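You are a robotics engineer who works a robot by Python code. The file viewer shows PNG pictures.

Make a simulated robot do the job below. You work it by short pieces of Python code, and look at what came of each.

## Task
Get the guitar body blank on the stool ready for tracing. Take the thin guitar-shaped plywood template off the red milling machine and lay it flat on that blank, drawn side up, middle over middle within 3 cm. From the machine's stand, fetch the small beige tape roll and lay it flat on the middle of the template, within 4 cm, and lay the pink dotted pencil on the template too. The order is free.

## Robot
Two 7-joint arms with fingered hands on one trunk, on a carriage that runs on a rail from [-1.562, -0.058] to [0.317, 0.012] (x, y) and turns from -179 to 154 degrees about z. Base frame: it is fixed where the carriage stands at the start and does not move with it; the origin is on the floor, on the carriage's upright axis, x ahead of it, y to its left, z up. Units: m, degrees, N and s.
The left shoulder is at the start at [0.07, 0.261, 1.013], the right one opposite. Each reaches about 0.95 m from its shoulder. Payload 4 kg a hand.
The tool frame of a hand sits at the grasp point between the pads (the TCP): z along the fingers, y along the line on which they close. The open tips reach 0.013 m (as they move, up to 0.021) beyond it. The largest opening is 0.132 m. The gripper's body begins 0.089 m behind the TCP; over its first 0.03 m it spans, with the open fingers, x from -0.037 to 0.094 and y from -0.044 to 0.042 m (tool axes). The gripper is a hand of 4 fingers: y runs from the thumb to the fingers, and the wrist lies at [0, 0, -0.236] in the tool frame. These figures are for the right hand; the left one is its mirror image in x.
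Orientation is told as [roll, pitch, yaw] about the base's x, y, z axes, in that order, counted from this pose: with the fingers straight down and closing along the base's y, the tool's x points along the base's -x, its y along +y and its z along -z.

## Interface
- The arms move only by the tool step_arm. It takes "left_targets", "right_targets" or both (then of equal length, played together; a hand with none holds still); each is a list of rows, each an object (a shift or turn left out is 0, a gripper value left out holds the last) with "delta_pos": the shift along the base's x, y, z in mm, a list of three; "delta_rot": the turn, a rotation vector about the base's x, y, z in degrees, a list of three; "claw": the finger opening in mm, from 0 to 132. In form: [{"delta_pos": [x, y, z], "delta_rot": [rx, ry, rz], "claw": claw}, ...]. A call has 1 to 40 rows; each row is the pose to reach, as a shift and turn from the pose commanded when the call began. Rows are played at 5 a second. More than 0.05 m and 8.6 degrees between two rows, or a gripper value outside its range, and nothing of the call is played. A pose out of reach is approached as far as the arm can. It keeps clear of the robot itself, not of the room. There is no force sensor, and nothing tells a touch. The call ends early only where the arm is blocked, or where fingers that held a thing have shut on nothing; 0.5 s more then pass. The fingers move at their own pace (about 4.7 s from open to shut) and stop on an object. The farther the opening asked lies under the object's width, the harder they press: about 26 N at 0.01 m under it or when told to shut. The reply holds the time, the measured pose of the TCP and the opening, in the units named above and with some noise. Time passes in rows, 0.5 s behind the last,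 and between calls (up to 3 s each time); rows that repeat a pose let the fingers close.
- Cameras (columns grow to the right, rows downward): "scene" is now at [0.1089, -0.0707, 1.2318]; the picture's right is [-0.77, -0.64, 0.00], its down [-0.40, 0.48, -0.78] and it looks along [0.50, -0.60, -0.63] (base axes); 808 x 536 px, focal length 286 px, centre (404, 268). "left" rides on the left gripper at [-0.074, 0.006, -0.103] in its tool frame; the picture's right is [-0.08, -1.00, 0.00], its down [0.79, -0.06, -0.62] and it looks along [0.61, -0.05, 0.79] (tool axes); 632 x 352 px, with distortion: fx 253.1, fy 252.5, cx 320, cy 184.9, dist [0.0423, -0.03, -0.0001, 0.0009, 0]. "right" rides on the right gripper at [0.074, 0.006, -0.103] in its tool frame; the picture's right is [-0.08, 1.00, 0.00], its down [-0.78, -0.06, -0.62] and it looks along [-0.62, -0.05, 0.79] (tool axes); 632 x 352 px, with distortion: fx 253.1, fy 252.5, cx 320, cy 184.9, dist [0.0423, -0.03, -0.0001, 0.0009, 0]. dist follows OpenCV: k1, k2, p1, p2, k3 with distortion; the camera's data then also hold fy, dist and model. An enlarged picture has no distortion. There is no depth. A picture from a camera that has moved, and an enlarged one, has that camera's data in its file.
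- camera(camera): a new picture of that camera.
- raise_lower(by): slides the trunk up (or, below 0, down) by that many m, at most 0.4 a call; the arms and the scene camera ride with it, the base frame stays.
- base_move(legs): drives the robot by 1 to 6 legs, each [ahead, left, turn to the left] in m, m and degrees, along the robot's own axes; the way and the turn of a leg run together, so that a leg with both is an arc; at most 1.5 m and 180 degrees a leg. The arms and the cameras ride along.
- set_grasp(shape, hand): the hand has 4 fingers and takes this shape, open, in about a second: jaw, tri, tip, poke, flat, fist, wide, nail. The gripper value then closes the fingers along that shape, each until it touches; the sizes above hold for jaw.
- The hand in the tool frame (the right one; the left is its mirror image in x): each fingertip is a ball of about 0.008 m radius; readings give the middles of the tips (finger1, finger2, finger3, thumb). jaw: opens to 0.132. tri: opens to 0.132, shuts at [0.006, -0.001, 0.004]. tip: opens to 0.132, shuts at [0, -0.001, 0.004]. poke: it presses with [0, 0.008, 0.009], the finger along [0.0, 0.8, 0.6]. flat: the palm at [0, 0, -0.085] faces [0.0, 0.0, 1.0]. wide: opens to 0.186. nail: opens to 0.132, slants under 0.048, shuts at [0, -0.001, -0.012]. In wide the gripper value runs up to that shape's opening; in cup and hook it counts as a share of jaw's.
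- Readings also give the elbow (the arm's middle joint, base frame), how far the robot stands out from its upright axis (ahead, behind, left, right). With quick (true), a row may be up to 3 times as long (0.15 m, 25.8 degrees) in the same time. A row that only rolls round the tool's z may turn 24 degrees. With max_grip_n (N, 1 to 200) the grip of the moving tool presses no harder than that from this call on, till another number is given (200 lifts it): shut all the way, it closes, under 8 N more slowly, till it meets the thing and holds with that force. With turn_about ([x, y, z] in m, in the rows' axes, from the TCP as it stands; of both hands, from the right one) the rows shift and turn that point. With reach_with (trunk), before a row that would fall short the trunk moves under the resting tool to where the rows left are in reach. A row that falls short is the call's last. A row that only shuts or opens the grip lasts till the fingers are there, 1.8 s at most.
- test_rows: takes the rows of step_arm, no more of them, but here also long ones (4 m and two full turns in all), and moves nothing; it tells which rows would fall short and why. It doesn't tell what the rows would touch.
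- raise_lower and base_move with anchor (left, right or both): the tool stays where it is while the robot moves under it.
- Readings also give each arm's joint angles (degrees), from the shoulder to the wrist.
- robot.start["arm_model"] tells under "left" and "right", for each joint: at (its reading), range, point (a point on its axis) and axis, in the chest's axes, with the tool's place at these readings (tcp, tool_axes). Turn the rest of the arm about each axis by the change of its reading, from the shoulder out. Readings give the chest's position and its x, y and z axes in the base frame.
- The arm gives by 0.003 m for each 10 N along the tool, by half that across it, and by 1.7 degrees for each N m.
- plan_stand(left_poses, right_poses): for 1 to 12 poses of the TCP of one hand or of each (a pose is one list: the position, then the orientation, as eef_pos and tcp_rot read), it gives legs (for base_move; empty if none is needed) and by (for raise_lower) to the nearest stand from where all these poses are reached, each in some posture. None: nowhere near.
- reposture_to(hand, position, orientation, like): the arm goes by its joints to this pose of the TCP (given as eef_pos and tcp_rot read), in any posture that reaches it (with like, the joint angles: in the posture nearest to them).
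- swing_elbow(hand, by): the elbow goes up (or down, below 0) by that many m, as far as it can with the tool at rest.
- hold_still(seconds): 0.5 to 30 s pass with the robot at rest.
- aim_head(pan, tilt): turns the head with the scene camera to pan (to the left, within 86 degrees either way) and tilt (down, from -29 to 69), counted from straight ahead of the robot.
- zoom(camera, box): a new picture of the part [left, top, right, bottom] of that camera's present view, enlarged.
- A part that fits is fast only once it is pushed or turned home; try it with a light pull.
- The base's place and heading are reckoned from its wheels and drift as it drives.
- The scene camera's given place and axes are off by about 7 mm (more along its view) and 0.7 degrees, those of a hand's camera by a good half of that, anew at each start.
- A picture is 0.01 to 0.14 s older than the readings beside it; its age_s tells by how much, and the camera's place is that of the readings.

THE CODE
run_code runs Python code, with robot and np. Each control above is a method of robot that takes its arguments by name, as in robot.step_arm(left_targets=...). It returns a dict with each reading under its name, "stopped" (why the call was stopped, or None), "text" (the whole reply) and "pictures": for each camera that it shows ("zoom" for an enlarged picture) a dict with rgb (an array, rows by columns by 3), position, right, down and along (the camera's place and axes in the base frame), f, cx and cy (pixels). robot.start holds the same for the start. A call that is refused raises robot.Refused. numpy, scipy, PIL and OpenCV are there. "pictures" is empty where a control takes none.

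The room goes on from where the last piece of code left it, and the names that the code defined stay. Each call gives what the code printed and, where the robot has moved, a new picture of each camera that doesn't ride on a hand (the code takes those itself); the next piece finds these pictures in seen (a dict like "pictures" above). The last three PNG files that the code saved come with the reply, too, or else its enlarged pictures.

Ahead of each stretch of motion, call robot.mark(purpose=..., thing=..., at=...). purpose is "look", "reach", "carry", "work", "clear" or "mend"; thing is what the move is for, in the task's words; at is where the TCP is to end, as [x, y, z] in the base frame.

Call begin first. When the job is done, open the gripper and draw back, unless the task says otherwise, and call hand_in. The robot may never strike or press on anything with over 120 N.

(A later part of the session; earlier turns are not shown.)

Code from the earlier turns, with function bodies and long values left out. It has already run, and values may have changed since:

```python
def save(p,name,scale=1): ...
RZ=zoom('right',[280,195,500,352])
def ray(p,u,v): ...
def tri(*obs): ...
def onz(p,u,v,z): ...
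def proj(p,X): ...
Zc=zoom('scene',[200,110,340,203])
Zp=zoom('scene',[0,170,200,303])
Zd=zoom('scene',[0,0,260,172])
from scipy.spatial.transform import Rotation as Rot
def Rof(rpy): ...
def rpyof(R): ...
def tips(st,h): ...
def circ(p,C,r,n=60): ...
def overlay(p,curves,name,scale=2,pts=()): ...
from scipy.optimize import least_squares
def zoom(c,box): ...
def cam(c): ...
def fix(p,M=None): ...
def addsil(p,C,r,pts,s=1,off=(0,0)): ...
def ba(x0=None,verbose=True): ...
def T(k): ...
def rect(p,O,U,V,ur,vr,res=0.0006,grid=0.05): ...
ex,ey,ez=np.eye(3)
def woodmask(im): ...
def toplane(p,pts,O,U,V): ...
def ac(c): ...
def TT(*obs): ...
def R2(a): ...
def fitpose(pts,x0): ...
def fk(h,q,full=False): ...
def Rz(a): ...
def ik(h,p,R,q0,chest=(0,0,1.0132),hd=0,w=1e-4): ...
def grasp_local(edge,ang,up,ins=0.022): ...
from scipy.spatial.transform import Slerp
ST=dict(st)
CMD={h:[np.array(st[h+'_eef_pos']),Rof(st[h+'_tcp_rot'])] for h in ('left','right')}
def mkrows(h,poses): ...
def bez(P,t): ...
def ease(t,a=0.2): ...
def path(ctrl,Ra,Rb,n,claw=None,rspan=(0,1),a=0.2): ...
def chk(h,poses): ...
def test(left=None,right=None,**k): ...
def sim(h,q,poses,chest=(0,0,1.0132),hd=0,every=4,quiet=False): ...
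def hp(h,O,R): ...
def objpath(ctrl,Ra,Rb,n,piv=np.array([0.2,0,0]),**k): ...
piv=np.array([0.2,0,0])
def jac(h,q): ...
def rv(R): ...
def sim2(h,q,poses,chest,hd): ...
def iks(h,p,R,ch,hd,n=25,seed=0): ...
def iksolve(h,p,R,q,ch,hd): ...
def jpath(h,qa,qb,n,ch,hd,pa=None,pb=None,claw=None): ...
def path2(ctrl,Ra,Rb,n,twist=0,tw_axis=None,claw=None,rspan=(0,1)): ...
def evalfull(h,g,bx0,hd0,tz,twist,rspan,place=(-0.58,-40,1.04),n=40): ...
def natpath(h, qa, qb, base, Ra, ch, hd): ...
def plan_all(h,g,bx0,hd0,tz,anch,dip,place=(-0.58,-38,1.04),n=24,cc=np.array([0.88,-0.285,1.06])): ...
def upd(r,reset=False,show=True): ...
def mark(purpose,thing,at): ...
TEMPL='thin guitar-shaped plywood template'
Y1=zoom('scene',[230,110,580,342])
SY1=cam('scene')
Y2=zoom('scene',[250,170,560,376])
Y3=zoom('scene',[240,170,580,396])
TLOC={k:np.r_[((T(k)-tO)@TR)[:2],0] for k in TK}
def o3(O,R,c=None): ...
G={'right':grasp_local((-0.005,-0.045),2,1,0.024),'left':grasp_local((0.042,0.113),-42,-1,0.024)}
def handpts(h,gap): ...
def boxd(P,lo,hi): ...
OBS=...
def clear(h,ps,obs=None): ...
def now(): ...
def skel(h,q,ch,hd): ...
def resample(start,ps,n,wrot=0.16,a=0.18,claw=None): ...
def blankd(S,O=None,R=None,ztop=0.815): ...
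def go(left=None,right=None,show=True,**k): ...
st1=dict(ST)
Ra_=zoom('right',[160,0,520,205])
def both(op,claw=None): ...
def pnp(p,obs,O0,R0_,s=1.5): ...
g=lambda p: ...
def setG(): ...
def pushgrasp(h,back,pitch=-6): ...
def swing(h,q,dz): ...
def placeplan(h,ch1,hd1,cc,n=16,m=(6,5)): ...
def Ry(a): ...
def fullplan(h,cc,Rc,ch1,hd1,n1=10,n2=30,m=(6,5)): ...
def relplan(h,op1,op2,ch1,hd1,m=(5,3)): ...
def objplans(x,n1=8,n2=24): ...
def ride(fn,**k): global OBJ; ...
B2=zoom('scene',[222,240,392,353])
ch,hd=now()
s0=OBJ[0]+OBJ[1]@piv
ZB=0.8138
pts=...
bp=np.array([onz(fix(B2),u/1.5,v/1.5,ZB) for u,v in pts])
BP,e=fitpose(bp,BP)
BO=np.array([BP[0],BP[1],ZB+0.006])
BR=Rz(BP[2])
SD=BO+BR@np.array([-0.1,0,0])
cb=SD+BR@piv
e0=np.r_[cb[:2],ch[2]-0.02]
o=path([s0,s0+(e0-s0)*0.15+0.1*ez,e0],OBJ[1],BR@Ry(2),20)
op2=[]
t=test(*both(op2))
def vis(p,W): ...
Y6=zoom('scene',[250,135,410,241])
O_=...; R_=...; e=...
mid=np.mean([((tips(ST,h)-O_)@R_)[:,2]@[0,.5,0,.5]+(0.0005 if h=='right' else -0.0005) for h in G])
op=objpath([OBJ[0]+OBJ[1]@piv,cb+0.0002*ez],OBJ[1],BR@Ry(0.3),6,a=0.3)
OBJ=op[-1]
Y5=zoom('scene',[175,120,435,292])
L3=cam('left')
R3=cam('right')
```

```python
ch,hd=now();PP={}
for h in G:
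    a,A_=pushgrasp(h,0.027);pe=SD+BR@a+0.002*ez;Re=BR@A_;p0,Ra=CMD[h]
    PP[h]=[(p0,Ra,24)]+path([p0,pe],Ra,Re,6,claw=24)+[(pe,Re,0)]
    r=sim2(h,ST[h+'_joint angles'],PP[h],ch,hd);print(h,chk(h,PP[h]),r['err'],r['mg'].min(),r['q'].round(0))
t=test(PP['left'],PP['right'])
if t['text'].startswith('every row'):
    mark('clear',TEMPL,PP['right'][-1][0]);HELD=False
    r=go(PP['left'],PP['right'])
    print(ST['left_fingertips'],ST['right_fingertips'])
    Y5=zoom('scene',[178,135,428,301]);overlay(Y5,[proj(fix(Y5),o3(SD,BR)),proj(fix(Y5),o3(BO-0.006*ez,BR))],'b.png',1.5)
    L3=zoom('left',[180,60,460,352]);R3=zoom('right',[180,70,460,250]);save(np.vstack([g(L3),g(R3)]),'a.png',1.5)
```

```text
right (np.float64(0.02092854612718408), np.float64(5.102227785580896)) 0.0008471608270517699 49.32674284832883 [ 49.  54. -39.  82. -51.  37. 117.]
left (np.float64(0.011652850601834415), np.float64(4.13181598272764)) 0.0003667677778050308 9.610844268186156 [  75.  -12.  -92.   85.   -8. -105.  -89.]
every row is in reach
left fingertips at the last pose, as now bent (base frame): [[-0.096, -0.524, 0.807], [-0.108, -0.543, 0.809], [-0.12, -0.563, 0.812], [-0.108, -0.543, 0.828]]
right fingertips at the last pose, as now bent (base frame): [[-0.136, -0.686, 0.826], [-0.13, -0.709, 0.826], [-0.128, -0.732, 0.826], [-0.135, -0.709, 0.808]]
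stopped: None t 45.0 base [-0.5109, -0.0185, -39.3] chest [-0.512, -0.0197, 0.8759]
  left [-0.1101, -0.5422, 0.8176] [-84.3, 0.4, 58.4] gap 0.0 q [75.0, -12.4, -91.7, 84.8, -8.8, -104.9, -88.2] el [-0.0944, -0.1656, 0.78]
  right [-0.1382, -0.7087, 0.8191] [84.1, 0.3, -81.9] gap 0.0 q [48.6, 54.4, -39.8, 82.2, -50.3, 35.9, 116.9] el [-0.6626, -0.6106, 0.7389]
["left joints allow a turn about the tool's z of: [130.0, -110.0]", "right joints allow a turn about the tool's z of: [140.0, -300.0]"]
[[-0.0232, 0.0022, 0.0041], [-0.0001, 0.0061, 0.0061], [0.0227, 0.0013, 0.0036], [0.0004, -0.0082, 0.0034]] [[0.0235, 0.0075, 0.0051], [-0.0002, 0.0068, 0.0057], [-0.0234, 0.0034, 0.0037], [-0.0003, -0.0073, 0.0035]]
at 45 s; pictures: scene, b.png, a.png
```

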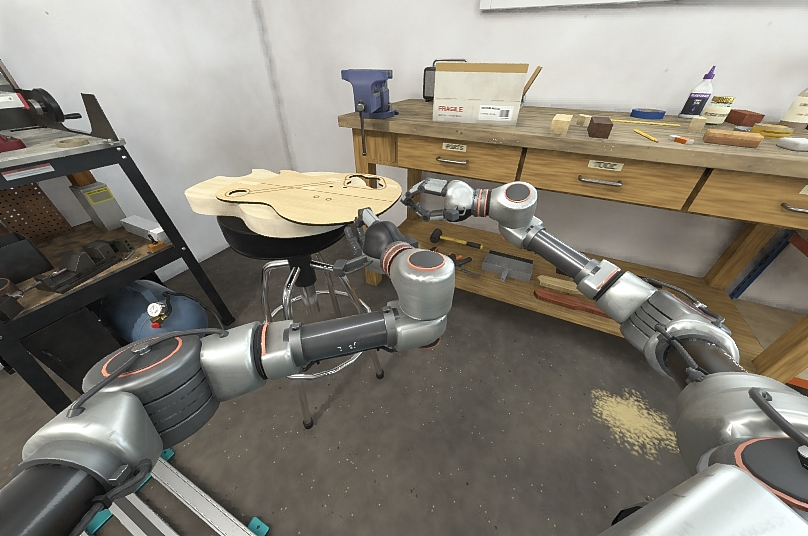

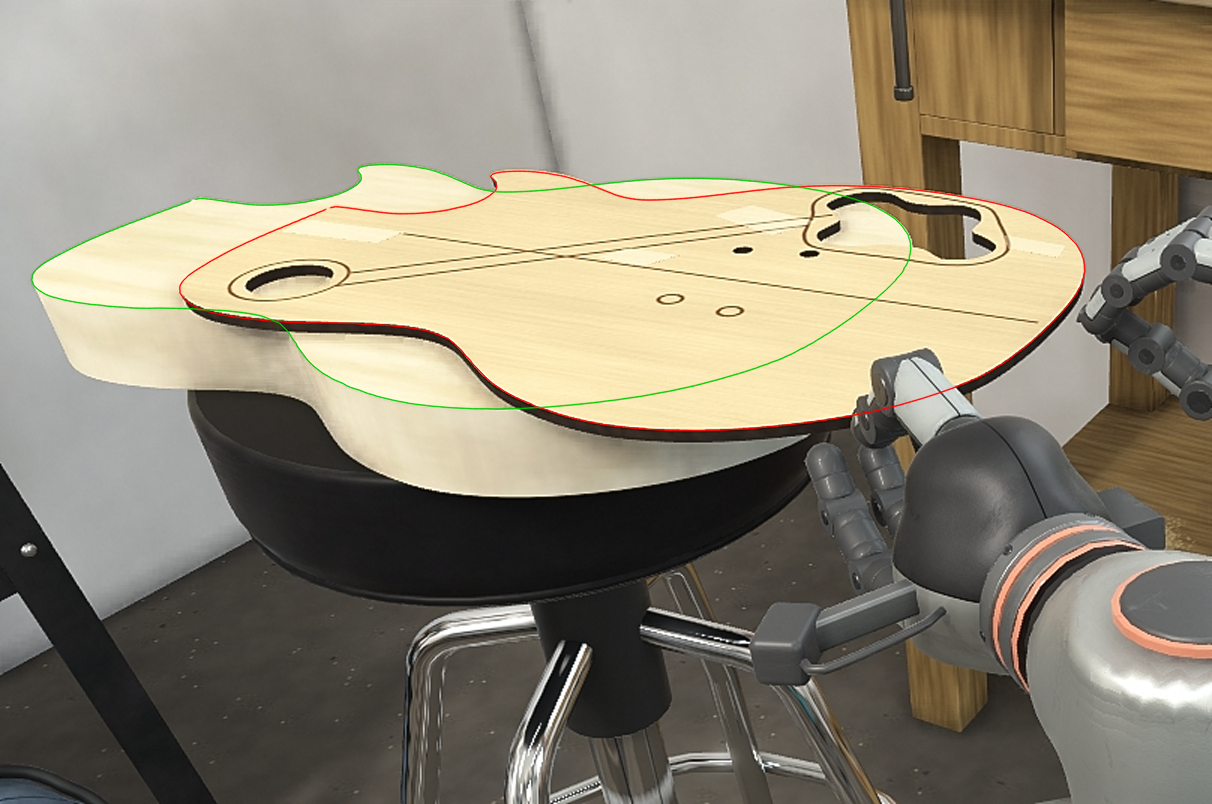

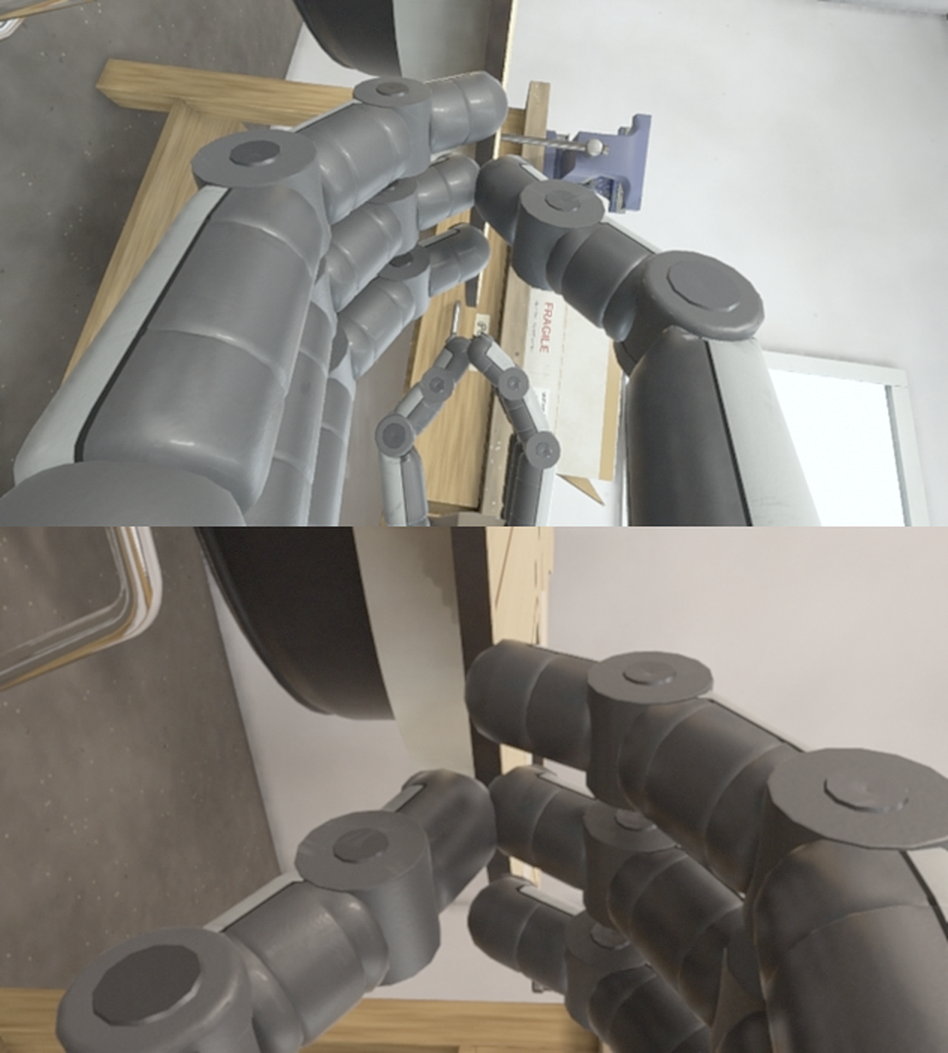

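```python
for h in G:
    a,A_=pushgrasp(h,0.013);Re=BR@A_;p0=CMD[h][0];p1=SD+BR@a+0.0022*ez;p2=p1+BR@np.array([0.0935,0,0])
    PP[h]=[(p0+(p1-p0)*0.45,Re),(p1,Re)]+[(p1+(p2-p1)*s,Re) for s in (0.08,0.19,0.31,0.43,0.55,0.67,0.78,0.88,0.96,1.0)]
t=test(PP['left'],PP['right'])
if t['text'].startswith('every row'):
    mark('work',TEMPL,PP['right'][-1][0])
    r=go(PP['left'],PP['right'])
    Y5=zoom('scene',[178,135,408,288]);overlay(Y5,[proj(fix(Y5),o3(BO,BR)),proj(fix(Y5),o3(BO-0.051*ez,BR))],'b.png',1.5)
    L3=zoom('left',[180,0,460,300]);R3=zoom('right',[180,70,460,250]);save(np.vstack([g(L3),g(R3)]),'a.png',1.5)
```

```text
every row is in reach
left fingertips at the last pose, as now bent (base frame): [[0.008, -0.514, 0.814], [-0.003, -0.535, 0.81], [-0.017, -0.553, 0.815], [-0.004, -0.534, 0.824]]
right fingertips at the last pose, as now bent (base frame): [[-0.029, -0.668, 0.826], [-0.025, -0.69, 0.826], [-0.024, -0.713, 0.822], [-0.028, -0.691, 0.812]]
stopped: None t 47.9 base [-0.5109, -0.0185, -39.3] chest [-0.5121, -0.0197, 0.8757]
  left [-0.0077, -0.5317, 0.8189] [-84.3, 0.4, 58.4] gap 0.0 q [76.6, -1.2, -90.4, 86.4, -7.6, -95.3, -88.1] el [-0.0388, -0.1198, 0.7893]
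  right [-0.0313, -0.6913, 0.8195] [84.1, 0.3, -81.9] gap 0.0 q [59.7, 41.0, -48.3, 69.7, -55.8, 33.6, 118.6] el [-0.5577, -0.6068, 0.7455]
["left joints allow a turn about the tool's z of: [130.0, -170.0]", "right joints allow a turn about the tool's z of: [150.0, -290.0]"]
at 48 s; pictures: scene, b.png, a.png
```

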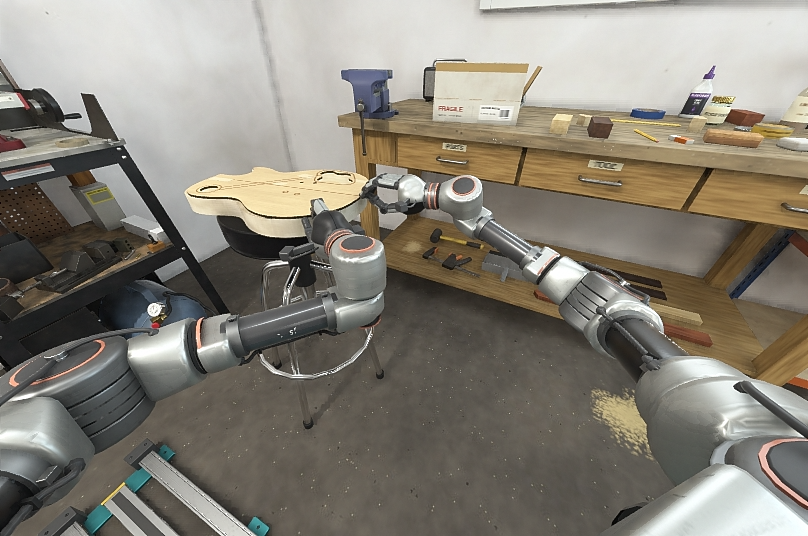

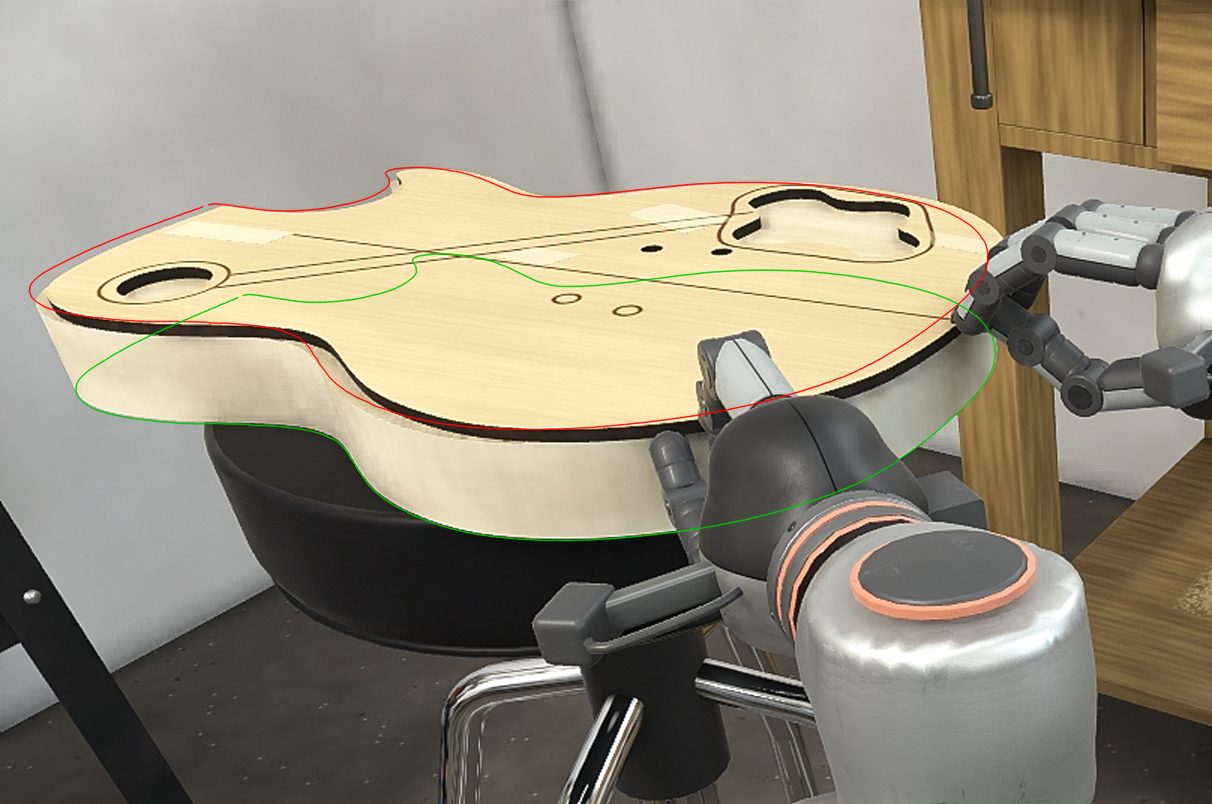

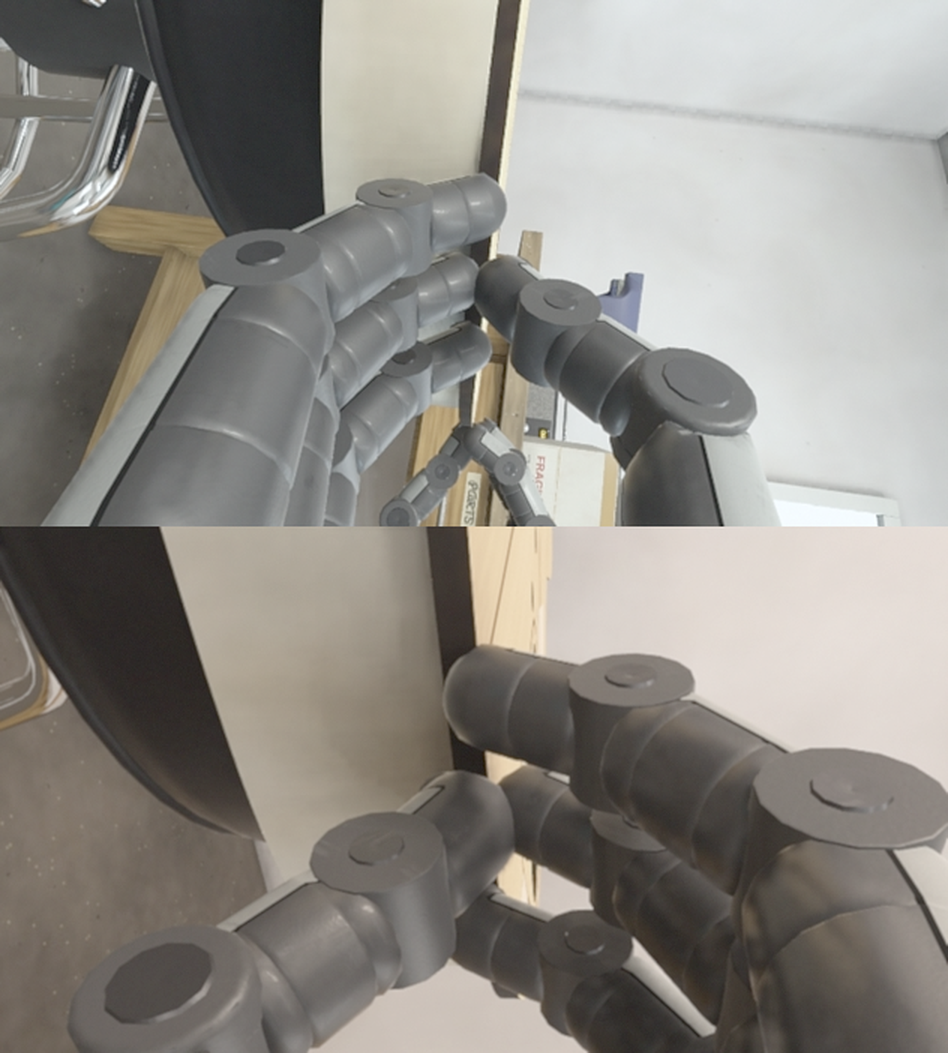

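```python
def flatpose(p,obs,z,s=1.5):
    W=np.array([onz(fix(p),u/s,v/s,z)[:2] for u,v in obs.values()]);Lc=np.array([TLOC[k][:2] for k in obs])
    r=least_squares(lambda x:(x[:2]+Lc@R2(x[2]).T-W).ravel(),BP);return r.x,np.abs(r.fun).max()
TP,e=flatpose(Y5,{'hole1':(722,252),'hole2':(652,248.5),'circ1':(627,310.5),'circ2':(566.5,298.5),'lineend':(951,319),'linetop':(295,234.5)},ZB+0.006)
print(TP,e,'offset of middles',(TP[:2]+R2(TP[2])@[0.21,0]-BP[:2]-R2(BP[2])@[0.21,0])@R2(BP[2]))
print('box corner',*TT((Zd,265/1.5,203/1.5),(Ra_,915/2,200/2)))
print('pencil tip',*TT((Zp,1067/1.5,301/1.5),(Y1,421/1.5,338/1.5)),onz(fix(Zp),1067/1.5,301/1.5,0.871))
print('stand z',*TT((Zc,927/1.5,631/1.5),(RZ,298/2,172/2),(Y1,800/1.5,305/1.5),(Y3,827/1.5,338/1.5)),*TT((Zp,669/1.5,556/1.5),(Y3,305/1.5,498/1.5),(Y2,262/1.5,454/1.5)))
tc=TT((Zc,723/1.5,627/1.5),(RZ,407/2,214/2),(Y1,727/1.5,288/1.5));print('tape',*tc);tc=tc[0]
def ring(c,r,z): t=np.linspace(0,2*np.pi,80);return np.c_[c[0]+r*np.cos(t),c[1]+r*np.sin(t),np.full(80,z)]
a=overlay(Zc,[proj(fix(Zc),ring(tc,0.036,tc[2])),proj(fix(Zc),ring(tc,0.036,0.867)),proj(fix(Zc),ring(tc,0.027,tc[2]))],None,4)[1450:1950,1500:2400]
b=overlay(RZ,[proj(fix(RZ),ring(tc,0.036,tc[2])),proj(fix(RZ),ring(tc,0.036,0.867)),proj(fix(RZ),ring(tc,0.027,tc[2]))],None,8)[600:1100,1200:2100]
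save(np.vstack([a,b]),'a.png');save(SY1,'b.png',1.5)
print(st1['left_fingertips'],st1['right_fingertips'],st1['right_finger_gap'])
```

```text
[-0.0194 -0.6663 11.0666] 0.0012304683114700565 offset of middles [-0.0108 -0.0029]
box corner [ 1.1942 -0.2057  1.1993] [0.0019 0.0019]
pencil tip [ 0.928  -0.1983  0.8667] [0.0003 0.0003] [ 0.9175 -0.1966  0.871 ]
stand z [ 0.8662 -0.537   0.8677] [0.0011 0.0005 0.0015 0.0013] [ 0.8348 -0.0508  0.8708] [0.0003 0.0004 0.0006]
tape [ 0.8924 -0.476   0.8823] [0.0006 0.0014 0.0015]
[[-0.0231, 0.0363, 0.0048], [0.0002, 0.0361, 0.0052], [0.0223, 0.0353, 0.0055], [0.0006, -0.0367, 0.0026]] [[0.0226, 0.0366, 0.005], [-0.0002, 0.0374, 0.0045], [-0.0235, 0.0368, 0.0055], [0.0008, -0.0402, 0.0039]] 0.0589
at 48 s; pictures: a.png, b.png
```

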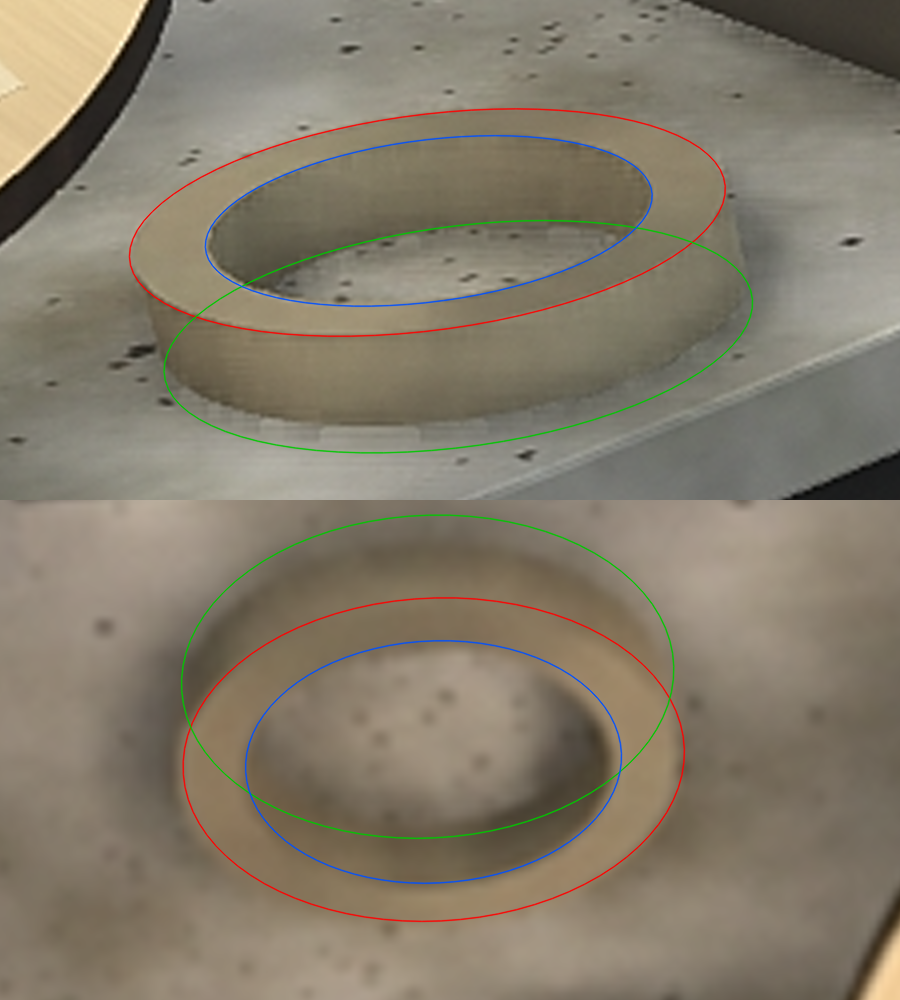

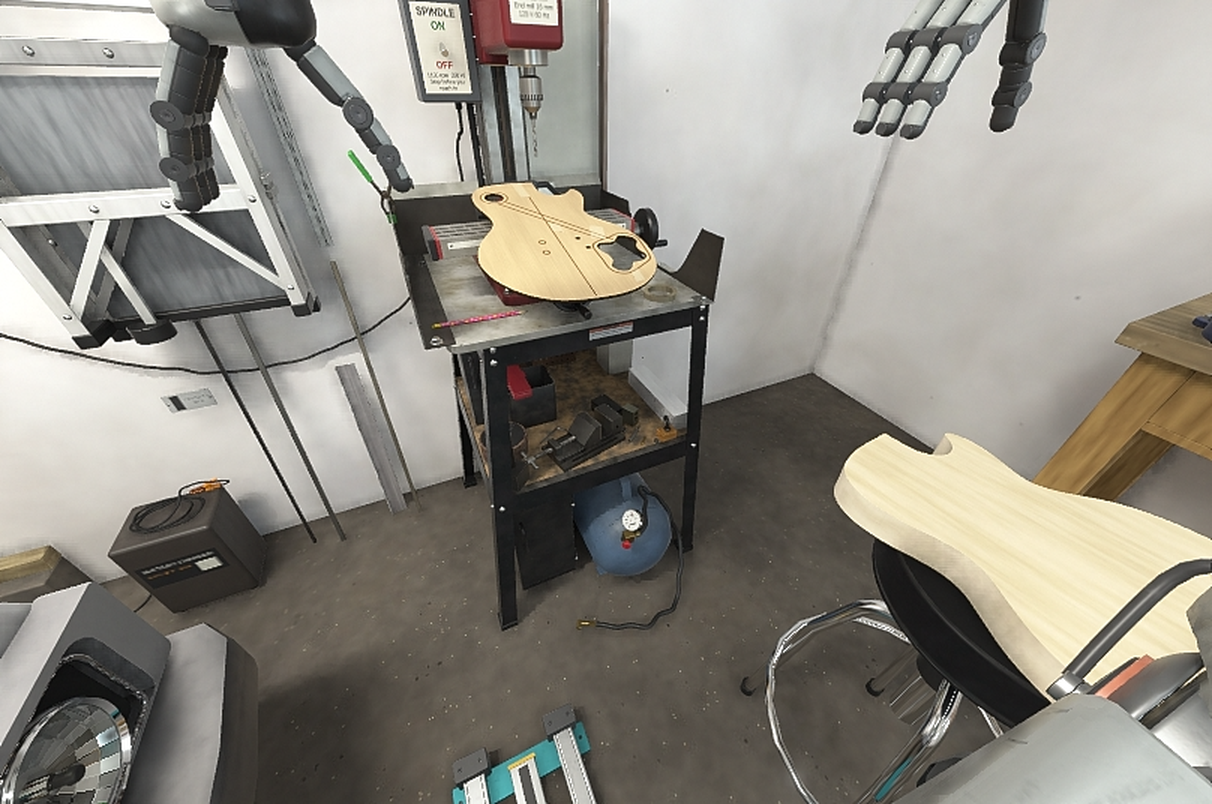

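```python
ZS=0.8705
PEN=np.array([0.9125,-0.115,ZS]);TAPE=np.array([tc[0],tc[1],ZS])
RG={'left':Rof([0,0,92]),'right':Rof([0,0,-90])};PG={'left':PEN+0.003*ez,'right':TAPE+0.016*ez}
ch,hd=now()
def rel2(p,R,cA,hA,cB,hB): A=Rz(hB-hA);return cB+A@(p-cA),A@R
RET={h:path([CMD[h][0],CMD[h][0]-0.05*CMD[h][1][:,2]*[1,1,0]],CMD[h][1],CMD[h][1],3) for h in CMD}
for bx,hd2,tz in ((0.29,-12,1.2),(0.29,-12,1.26),(0.3,-20,1.26)):
    ch2=np.array([bx,0.0372*bx,tz]);print(bx,hd2,tz)
    for h in CMD:
        hov=np.r_[PG[h][:2]+[-0.07,0],1.04];pe,Re=rel2(hov,RG[h],ch2,hd2,ch,hd)
        ps=RET[h]+path([RET[h][-1][0],pe],CMD[h][1],Re,24);r=sim2(h,ST[h+'_joint angles'],ps,ch,hd)
        r2=sim2(h,r['q'],path([hov,PG[h]+0.1*ez,PG[h]],RG[h],RG[h],8),ch2,hd2)
        print('  ',h,pe.round(2),len(r['Q']),'err %.3f mg %.0f st %.0f'%(r['err'],r['mg'].min(),np.abs(np.diff(r['Q'],axis=0)).max()),r['q'].round(0),r['el'][-1].round(2),'| err %.3f mg %.0f'%(r2['err'],r2['mg'].min()),r2['q'].round(0),r2['el'][-1].round(2))
```

```text
0.29 -12 1.2
   left [-0.08 -0.38  0.72] 27 err 0.001 mg 0 st 8 [  79.    7.  -64.   96.   81. -115.  -82.] [ 0.01 -0.08  0.82] | err 0.000 mg 1 [ 69.   7. -74.  79.  67. -98. -99.] [0.76 0.19 1.08]
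   right [-0.26 -0.7   0.72] 20 err 0.024 mg 0 st 29 [ 128.   47. -142.   77.  -51.   57.  172.] [-0.61 -0.61  1.02] | err 0.060 mg 0 [ 119.   37. -142.   57.  -51.   78.  172.] [ 0.54 -0.52  1.33]
0.29 -12 1.26
   left [-0.08 -0.38  0.66] 27 err 0.001 mg 0 st 7 [  70.    7.  -63.   97.   71. -115.  -85.] [-0.01 -0.07  0.76] | err 0.000 mg 1 [  63.    5.  -73.   74.   60.  -95. -102.] [0.74 0.18 1.1 ]
   right [-0.26 -0.7   0.66] 20 err 0.025 mg 0 st 34 [ 124.   47. -143.   78.  -52.   51.  172.] [-0.6  -0.62  1.  ] | err 0.063 mg 0 [ 114.   37. -143.   58.  -51.   71.  172.] [ 0.55 -0.53  1.36]
0.3 -20 1.26
   left [-0.04 -0.32  0.66] 27 err 0.001 mg 0 st 12 [  69.   18.  -62.  108.   76. -115.  -77.] [ 0.03 -0.01  0.76] | err 0.000 mg 1 [ 60.  18. -72.  88.  61. -96. -94.] [0.79 0.2  1.09]
   right [-0.18 -0.65  0.66] 23 err 0.028 mg 0 st 21 [ 118.   30. -146.   67.  -45.   61.  172.] [-0.5  -0.59  1.01] | err 0.036 mg 0 [ 114.   25. -146.   58.  -44.   69.  172.] [ 0.53 -0.5   1.37]
at 48 s; pictures: none, as the robot has not moved
```

```python
TO=np.array([TP[0],TP[1],ZB+0.006]);TRr=Rz(TP[2])
TAPE_T=TO+TRr@[0.208,0,0];PEN_T=TO+TRr@[0.135,0.085,0];print(TAPE_T,PEN_T)
bx,hd2,tz=0.295,-12,1.24;ch2=np.array([bx,0.0372*bx,tz]);NP={}
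for h,qg in (('left',[66,8,-72,90,65,-108,-90]),('right',[60,30,-70,85,50,-95,60])):
    hov=np.r_[PG[h][:2]+[-0.05,0],0.975];pe,Re=rel2(hov,RG[h],ch2,hd2,ch,hd)
    qa=sim2(h,ST[h+'_joint angles'],RET[h],ch,hd)['q'];qb,e=iksolve(h,pe,Re,np.array(qg,float),ch,hd);print(h,qa.round(0),qb.round(0),e)
    base=path([RET[h][-1][0],pe],CMD[h][1],Re,50);nat=natpath(h,qa,qb,base,CMD[h][1],ch,hd)
    for mix in (0,0.5,1):
        mx=[(a[0],Slerp([0,1],Rot.from_matrix([a[1],b[1]]))(mix).as_matrix()) for a,b in zip(base,nat)]
        ps=resample(RET[h][-1],mx,21,wrot=0.3);Rs=Rot.from_matrix([CMD[h][1]]+[x[1] for x in ps]);r=sim2(h,qa,ps,ch,hd)
        r2=sim2(h,r['q'],path([hov,PG[h]+0.07*ez,PG[h]],RG[h],RG[h],8),ch2,hd2)
        W=np.vstack([p[0]+handpts(h,132)@p[1].T for p in ps])
        print('  ',mix,'turn %.0f'%np.degrees((Rs[1:]*Rs[:-1].inv()).magnitude().sum()),len(r['Q']),'err %.3f mg %.0f st %.0f'%(r['err'],r['mg'].min(),np.abs(np.diff(r['Q'],axis=0)).max()),r['q'].round(0),r['el'][-1].round(2),'| err %.3f mg %.0f'%(r2['err'],r2['mg'].min()),r2['q'].round(0),r2['el'][-1].round(2),'blank %.3f'%blankd(W).min())
        print('       ',robot.test_rows(**{h+'_targets':mkrows(h,RET[h]+ps+[rel2(PG[h],RG[h],ch2,hd2,ch,hd)])})['text'].split('\n')[0][:250]);NP[h,mix]=ps
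```

```text
[ 0.1847 -0.6264  0.8198] [ 0.0968 -0.557   0.8198]
left [  75.   -2.  -91.   94.   -9. -103.  -89.] [  68.    8.  -67.   93.   68. -109.  -89.] 3.2453888416638524e-05
   0 turn 84 21 err 0.001 mg 0 st 7 [  63.    5.  -61.   93.   62. -115.  -92.] [-0.03 -0.07  0.72] | err 0.001 mg 1 [  60.    4.  -67.   76.   56. -101. -103.] [0.74 0.18 1.07] blank 0.039
        every row is in reach
   0.5 turn 84 21 err 0.001 mg 0 st 7 [  63.    5.  -61.   93.   62. -115.  -92.] [-0.03 -0.07  0.72] | err 0.001 mg 1 [  60.    4.  -67.   76.   56. -101. -103.] [0.74 0.18 1.07] blank 0.039
        every row is in reach
   1 turn 85 21 err 0.001 mg 0 st 9 [  63.    5.  -61.   93.   62. -115.  -91.] [-0.03 -0.07  0.72] | err 0.001 mg 1 [  60.    4.  -67.   76.   56. -101. -103.] [0.74 0.18 1.07] blank 0.039
        every row is in reach
right [ 56.  47. -45.  76. -54.  34. 119.] [  67.   46.  -60.   94.   74. -103.   30.] 1.8202870641009113e-05
   0 turn 90 16 err 0.025 mg 0 st 35 [ 119.   43. -146.   74.  -50.   51.  172.] [-0.57 -0.62  0.99] | err 0.050 mg 0 [ 110.   35. -146.   58.  -48.   66.  172.] [ 0.57 -0.52  1.32] blank 0.062
        right hand would fall short: row 21, 22, 23, 24, 25 (row 21: joint 6, 7 at its end (1 is at the shoulder); short by 0.014 m and 5.0 degrees; another posture of the arm reaches the last pose; with reach_with the robot looks for a place from which the 
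   0.5 turn 95 10 err 0.031 mg 1 st 60 [ 122.   55. -146.   91.  -53.   11.  170.] [-0.65 -0.63  0.97] | err 0.059 mg 1 [ 109.   34. -146.   55.  -47.   67.  170.] [ 0.57 -0.51  1.32] blank 0.065
        every row is in reach
   1 turn 115 21 err 0.001 mg 0 st 35 [ 118.   38. -139.   93.  113.  -60.   27.] [-0.54 -0.61  1.  ] | err 0.001 mg 8 [ 103.   30. -136.   76.  114.  -56.   22.] [ 0.6  -0.49  1.29] blank 0.065
        every row is in reach
at 48 s; pictures: scene
```

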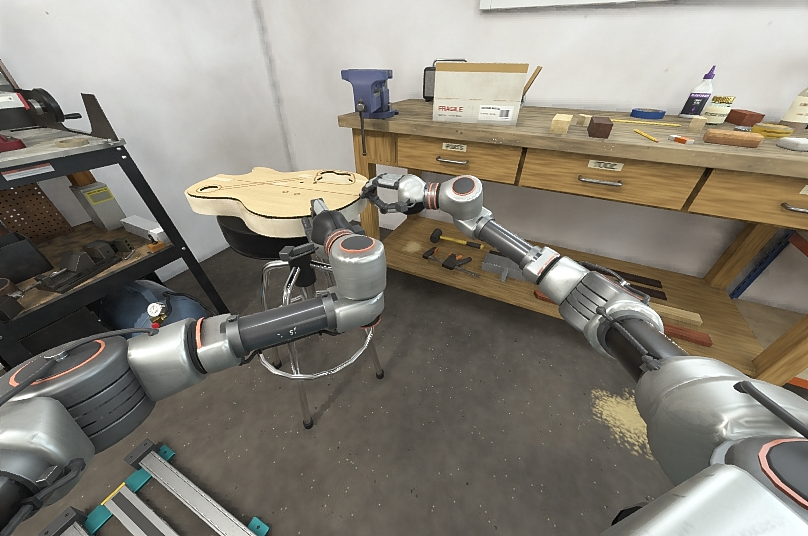

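```python
h='right';qa=sim2(h,ST[h+'_joint angles'],RET[h],ch,hd)['q']
for yaw in (-30,-50,-70,-90):
    Rg=Rof([0,0,yaw]);hov=np.r_[PG[h][:2]+[-0.05,0],0.975];pe,Re=rel2(hov,Rg,ch2,hd2,ch,hd)
    for side in (-35,-25,0,15):
        base=path([RET[h][-1][0],pe],CMD[h][1],Re,50)
        mx=[(b[0],Rz(side*np.sin(np.pi*ease((i+1)/50)**0.6))@b[1]) for i,b in enumerate(base)]
        ps=resample(RET[h][-1],mx,21,wrot=0.3);Rs=Rot.from_matrix([CMD[h][1]]+[x[1] for x in ps]);r=sim2(h,qa,ps,ch,hd)
        r2=sim2(h,r['q'],path([hov,PG[h]+0.07*ez,PG[h]],Rg,Rg,8),ch2,hd2)
        if max(r['err'],r2['err'])<0.004:
            print(yaw,side,'turn %.0f'%np.degrees((Rs[1:]*Rs[:-1].inv()).magnitude().sum()),'mg %.0f st %.0f'%(r['mg'].min(),np.abs(np.diff(r['Q'],axis=0)).max()),r['q'].round(0),'| mg %.0f'%(r2['mg'].min()),r2['q'].round(0),r2['el'][-1].round(2),robot.test_rows(**{h+'_targets':mkrows(h,RET[h]+ps+[rel2(PG[h],Rg,ch2,hd2,ch,hd)])})['text'].split('\n')[0][:60]);NP[h,yaw,side]=ps
```

```text
-30 0 turn 87 mg 25 st 4 [ 83.  48. -83.  70. -95.  90. 130.] | mg 25 [ 77.  38. -84.  52. -97.  82. 122.] [ 0.57 -0.52  1.17] every row is in reach
-30 15 turn 94 mg 24 st 7 [ 83.  48. -82.  70. -96.  91. 130.] | mg 24 [ 77.  38. -83.  52. -98.  82. 122.] [ 0.57 -0.52  1.17] every row is in reach
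-50 0 turn 84 mg 22 st 4 [ 84.  48. -85.  70. -94.  90. 150.] | mg 23 [ 78.  38. -86.  52. -96.  81. 142.] [ 0.57 -0.52  1.18] every row is in reach
-50 15 turn 92 mg 22 st 6 [ 83.  48. -83.  70. -95.  90. 150.] | mg 23 [ 77.  38. -84.  52. -97.  82. 142.] [ 0.57 -0.52  1.17] every row is in reach
-70 -25 turn 103 mg 0 st 53 [ 119.   37. -141.   93.  115.  -59.    6.] | mg 6 [ 104.   29. -138.   76.  116.  -55.    1.] [ 0.6  -0.49  1.3 ] every row is in reach
-70 0 turn 85 mg 2 st 6 [ 85.  48. -86.  70. -93.  89. 170.] | mg 3 [ 78.  38. -87.  52. -95.  81. 162.] [ 0.57 -0.52  1.18] every row is in reach
-70 15 turn 94 mg 2 st 6 [ 84.  48. -84.  70. -94.  90. 170.] | mg 3 [ 77.  38. -85.  52. -96.  82. 162.] [ 0.57 -0.52  1.17] every row is in reach
at 48 s; pictures: scene
```

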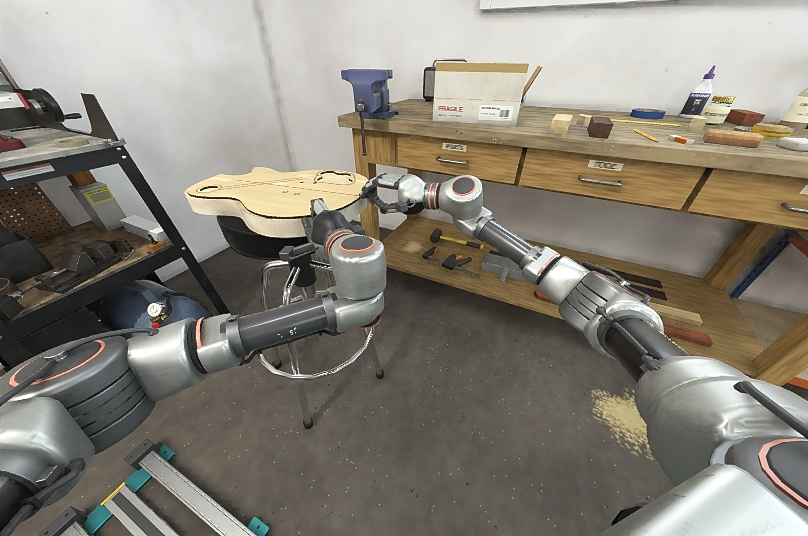

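```python
RG['right']=Rof([0,0,-55])
mark('clear',TEMPL,RET['right'][-1][0])
r=go(RET['left'],RET['right'])
Y5=zoom('scene',[178,135,408,288]);overlay(Y5,[proj(fix(Y5),o3(TO,TRr)),proj(fix(Y5),o3(BO-0.051*ez,BR))],'a.png',1.5)
mark('reach','pink dotted pencil',PG['left'])
r=ride(robot.raise_lower,by=round(1.24-ST['chest position'][2],3))
r=upd(robot.set_grasp(shape='nail',hand='left'));print(ST['left_fingertips'])
Y5=zoom('scene',[190,150,490,349]);overlay(Y5,[proj(fix(Y5),o3(TO,TRr)),proj(fix(Y5),o3(BO-0.051*ez,BR))],'b.png',1.5);
```

```text
stopped: None t 49.0 base [-0.5109, -0.0185, -39.3] chest [-0.5118, -0.0196, 0.8756]
  left [-0.0484, -0.5054, 0.8158] [-84.3, 0.5, 58.3] gap 0.0 q [75.1, -2.0, -90.8, 93.5, -9.2, -103.1, -88.9] el [-0.042, -0.1222, 0.7778]
  right [-0.0808, -0.6979, 0.8214] [84.1, 0.3, -82.0] gap 0.0 q [54.7, 47.1, -43.8, 76.4, -55.5, 34.8, 119.8] el [-0.6051, -0.6134, 0.7376]
["left joints allow a turn about the tool's z of: [140.0, -150.0]", "right joints allow a turn about the tool's z of: [150.0, -300.0]"]
stopped: None t 54.3 base [-0.5109, -0.0185, -39.3] chest [-0.5123, -0.0189, 1.2391]
  left [-0.0492, -0.5061, 1.1815] [-84.3, 0.4, 58.4] gap 0.0 q [75.3, -2.0, -90.9, 93.5, -8.9, -103.1, -88.7] el [-0.0429, -0.1245, 1.142]
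  right [-0.0802, -0.6979, 1.1839] [84.0, 0.3, -81.9] gap 0.0 q [54.8, 47.2, -44.0, 76.4, -55.2, 34.8, 119.6] el [-0.6036, -0.6088, 1.1032]
   diff left [ 0.0019 -0.0004  0.    ] [-0.5  -0.05  0.21]
   diff right [0.0002 0.0006 0.0004] [ 0.3   0.04 -0.09]
stopped: None t 55.2 base [-0.5109, -0.0185, -39.3] chest [-0.5125, -0.0186, 1.2391]
  left [-0.0489, -0.5063, 1.1811] [-84.3, 0.5, 58.3] gap 0.1318 q [75.3, -2.0, -90.9, 93.5, -8.9, -103.1, -88.7] el [-0.0429, -0.1245, 1.142]
  right [-0.0808, -0.6969, 1.1839] [84.1, 0.3, -81.9] gap 0.0 q [54.8, 47.2, -44.0, 76.4, -55.3, 34.8, 119.6] el [-0.6036, -0.6088, 1.1032]
[[-0.0227, 0.0947, -0.0061], [-0.0002, 0.0709, 0.0073], [0.0219, 0.0947, -0.006], [0.0004, -0.0698, 0.0063]]
at 55 s; pictures: scene, a.png, b.png
```

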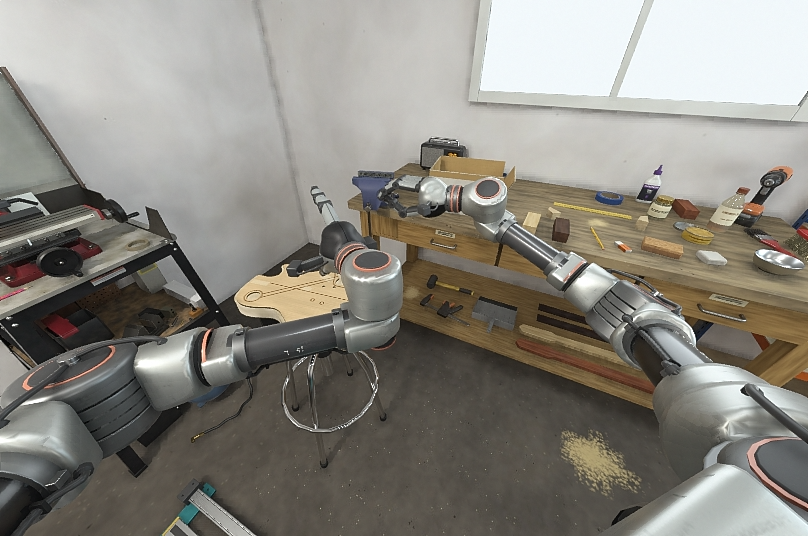

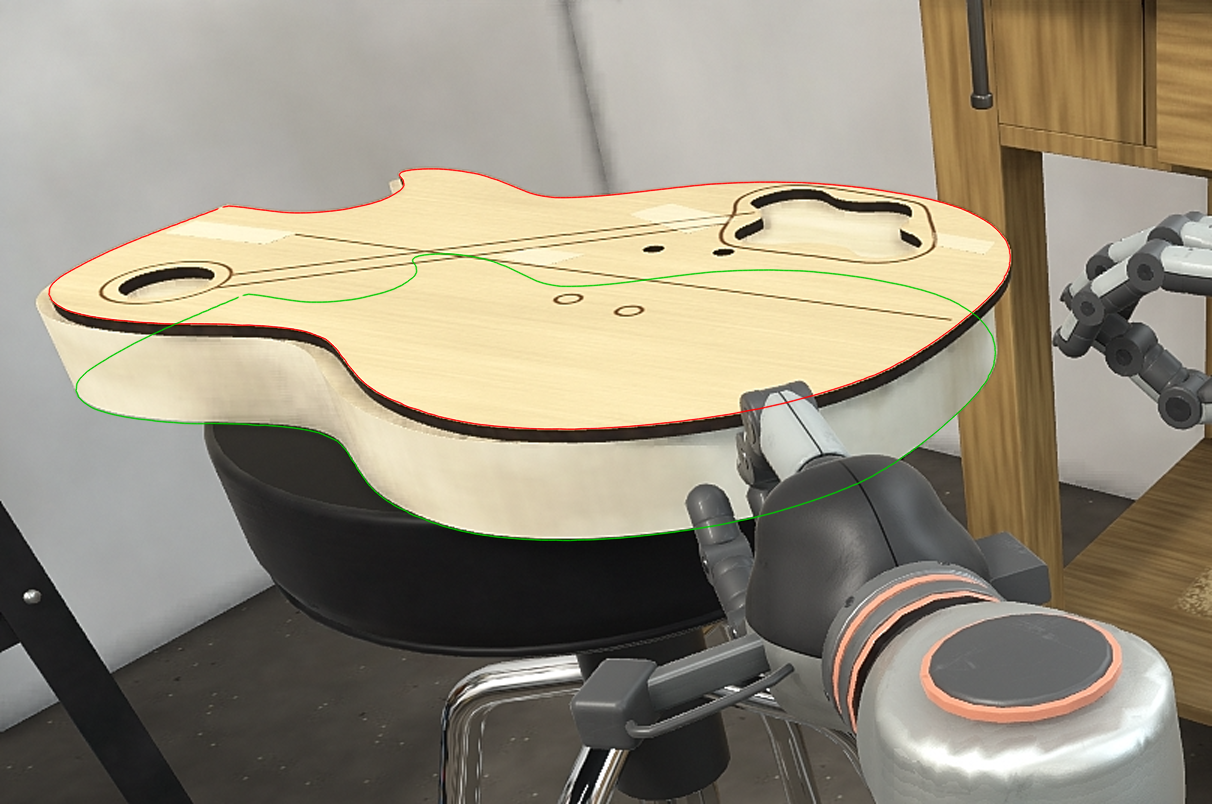

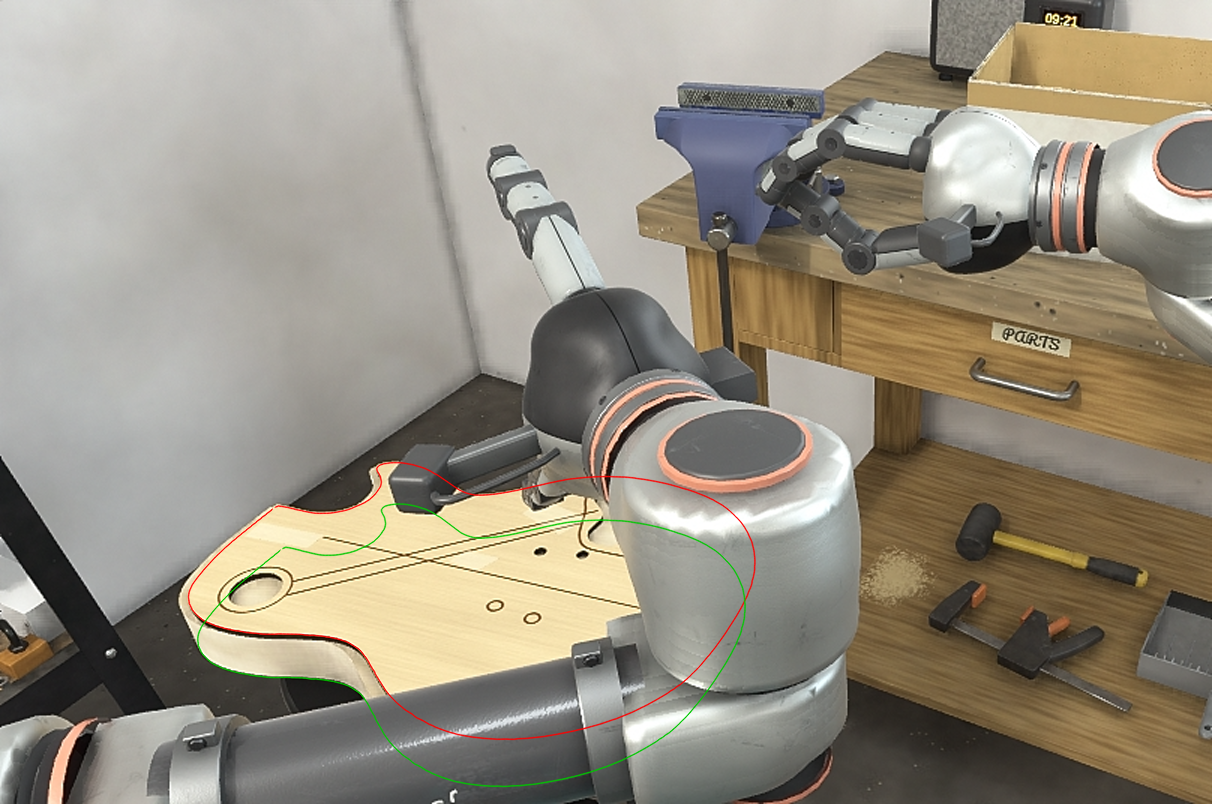

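```python
ch,hd=now();ch2=np.array([0.295,0.011,ch[2]]);hd2=-12
for h in CMD:
    hov=np.r_[PG[h][:2]+[-0.05,0],0.975];pe,Re=rel2(hov,RG[h],ch2,hd2,ch,hd)
    PP[h]=path([CMD[h][0],pe],CMD[h][1],Re,17,claw=(125,18) if h=='left' else (0,92))
    r=sim2(h,ST[h+'_joint angles'],PP[h],ch,hd);print(h,chk(h,PP[h]),r['err'],r['q'].round(0))
    S=np.vstack([skel(h,r['q'],ch,hd),pe+handpts(h,132)@Re.T]);m={}
    for s in np.linspace(0,1,30):
        W=ch+(ch2-ch)*s+(S-ch)@Rz((hd2-hd)*s).T
        for k in ('lguard','rguard','stand','blank','head','wheel'): m[k]=min(m.get(k,9),round(boxd(W,*OBS[k]),3))
    print(m)
def leg(x,hdg):
    bx_,by_,h0=ST['robot x, y, heading'];th=hdg-h0;D=np.array([x-bx_,(x-bx_)*0.03725])
    a=R2(-h0-th/2)@D/np.sinc(th/360);return [round(float(a[0]),4),round(float(a[1]),4),round(float(th),2)]
t=test(PP['left'],PP['right'])
if t['text'].startswith('every row'):
    mark('reach','pink dotted pencil and small beige tape roll',PG['right'])
    r=go(PP['left'],PP['right']);print(ST['left_fingertips'],ST['right_fingertips'])
    if not r['stopped']:
        print(leg(0.295,-12));r=ride(robot.base_move,legs=[leg(0.295,-12)])
        L4=cam('left');R4=cam('right');save(np.vstack([L4['rgb'],R4['rgb']]),'a.png',1.5);st4=dict(ST)
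        Y7=zoom('scene',[190,160,530,386]);overlay(Y7,[proj(fix(Y7),ring(tc,0.036,tc[2]))],'b.png',1.5,pts=[proj(fix(Y7),T(k)) for k in ('lbolt','bolt','eraser','lcorner','guardtop1','lrivet','rivet')])
```

```text
left (np.float64(0.01740816366846839), np.float64(6.191532956638996)) 0.0007356526626271924 [  63.    5.  -61.   93.   62. -115.  -91.]
{'lguard': np.float64(0.06), 'rguard': np.float64(0.353), 'stand': np.float64(0.09), 'blank': np.float64(0.149), 'head': np.float64(0.042), 'wheel': np.float64(0.084)}
right (np.float64(0.019738931248028307), np.float64(6.17655761798337)) 0.0005102220302749269 [ 84.  48. -83.  70. -95.  90. 155.]
{'lguard': np.float64(0.377), 'rguard': np.float64(0.049), 'stand': np.float64(0.09), 'blank': np.float64(0.147), 'head': np.float64(0.112), 'wheel': np.float64(0.066)}
every row is in reach
left fingertips at the last pose, as now bent (base frame): [[-0.141, -0.331, 0.981], [-0.128, -0.362, 0.968], [-0.161, -0.372, 0.981], [0.0, -0.421, 0.969]]
right fingertips at the last pose, as now bent (base frame): [[-0.248, -0.678, 0.972], [-0.242, -0.7, 0.97], [-0.245, -0.724, 0.971], [-0.256, -0.702, 0.974]]
stopped: None t 59.1 base [-0.5109, -0.0185, -39.3] chest [-0.5116, -0.018, 1.2409]
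  left [-0.0634, -0.3928, 0.9756] [-0.1, 0.0, 65.0] gap 0.023 q [72.2, 9.1, -72.4, 92.8, 72.5, -104.9, -87.0] el [0.0031, -0.0631, 1.137]
  right [-0.2498, -0.7015, 0.9776] [-0.1, 0.0, -82.4] gap 0.0871 q [83.4, 48.0, -82.9, 70.2, -94.9, 90.6, 155.0] el [-0.575, -0.6377, 1.2119]
["left joints allow a turn about the tool's z of: [80.0, -260.0]", "right joints allow a turn about the tool's z of: [10.0, -320.0]"]
[[-0.0233, 0.1, -0.0093], [0.0, 0.0179, -0.0108], [0.0223, 0.1017, -0.0126], [0.0, -0.0224, -0.0124]] [[0.0231, 0.053, 0.0058], [-0.0004, 0.0542, 0.0063], [-0.0232, 0.0528, 0.0048], [-0.0001, -0.0537, 0.0044]]
[0.7203, 0.3795, 27.3]
stopped: None t 63.9 base [0.3018, 0.0097, -11.1] chest [0.302, 0.0122, 1.2405]
  left [0.8735, -0.1076, 0.9759] [0.0, 0.1, 93.2] gap 0.0181 q [72.2, 9.1, -72.3, 92.9, 72.5, -105.0, -87.0] el [0.7768, 0.2153, 1.1334]
  right [0.8557, -0.4673, 0.9774] [-0.1, 0.0, -54.1] gap 0.0896 q [83.4, 48.0, -82.9, 70.2, -94.9, 90.6, 155.0] el [0.5381, -0.5614, 1.2145]
   diff left [ 0.0026 -0.0018  0.0013] [-0.1  -0.01  0.3 ]
   diff right [-0.0008 -0.0002  0.0028] [-0.06  0.08  0.  ]
at 64 s; pictures: scene, a.png, b.png
```

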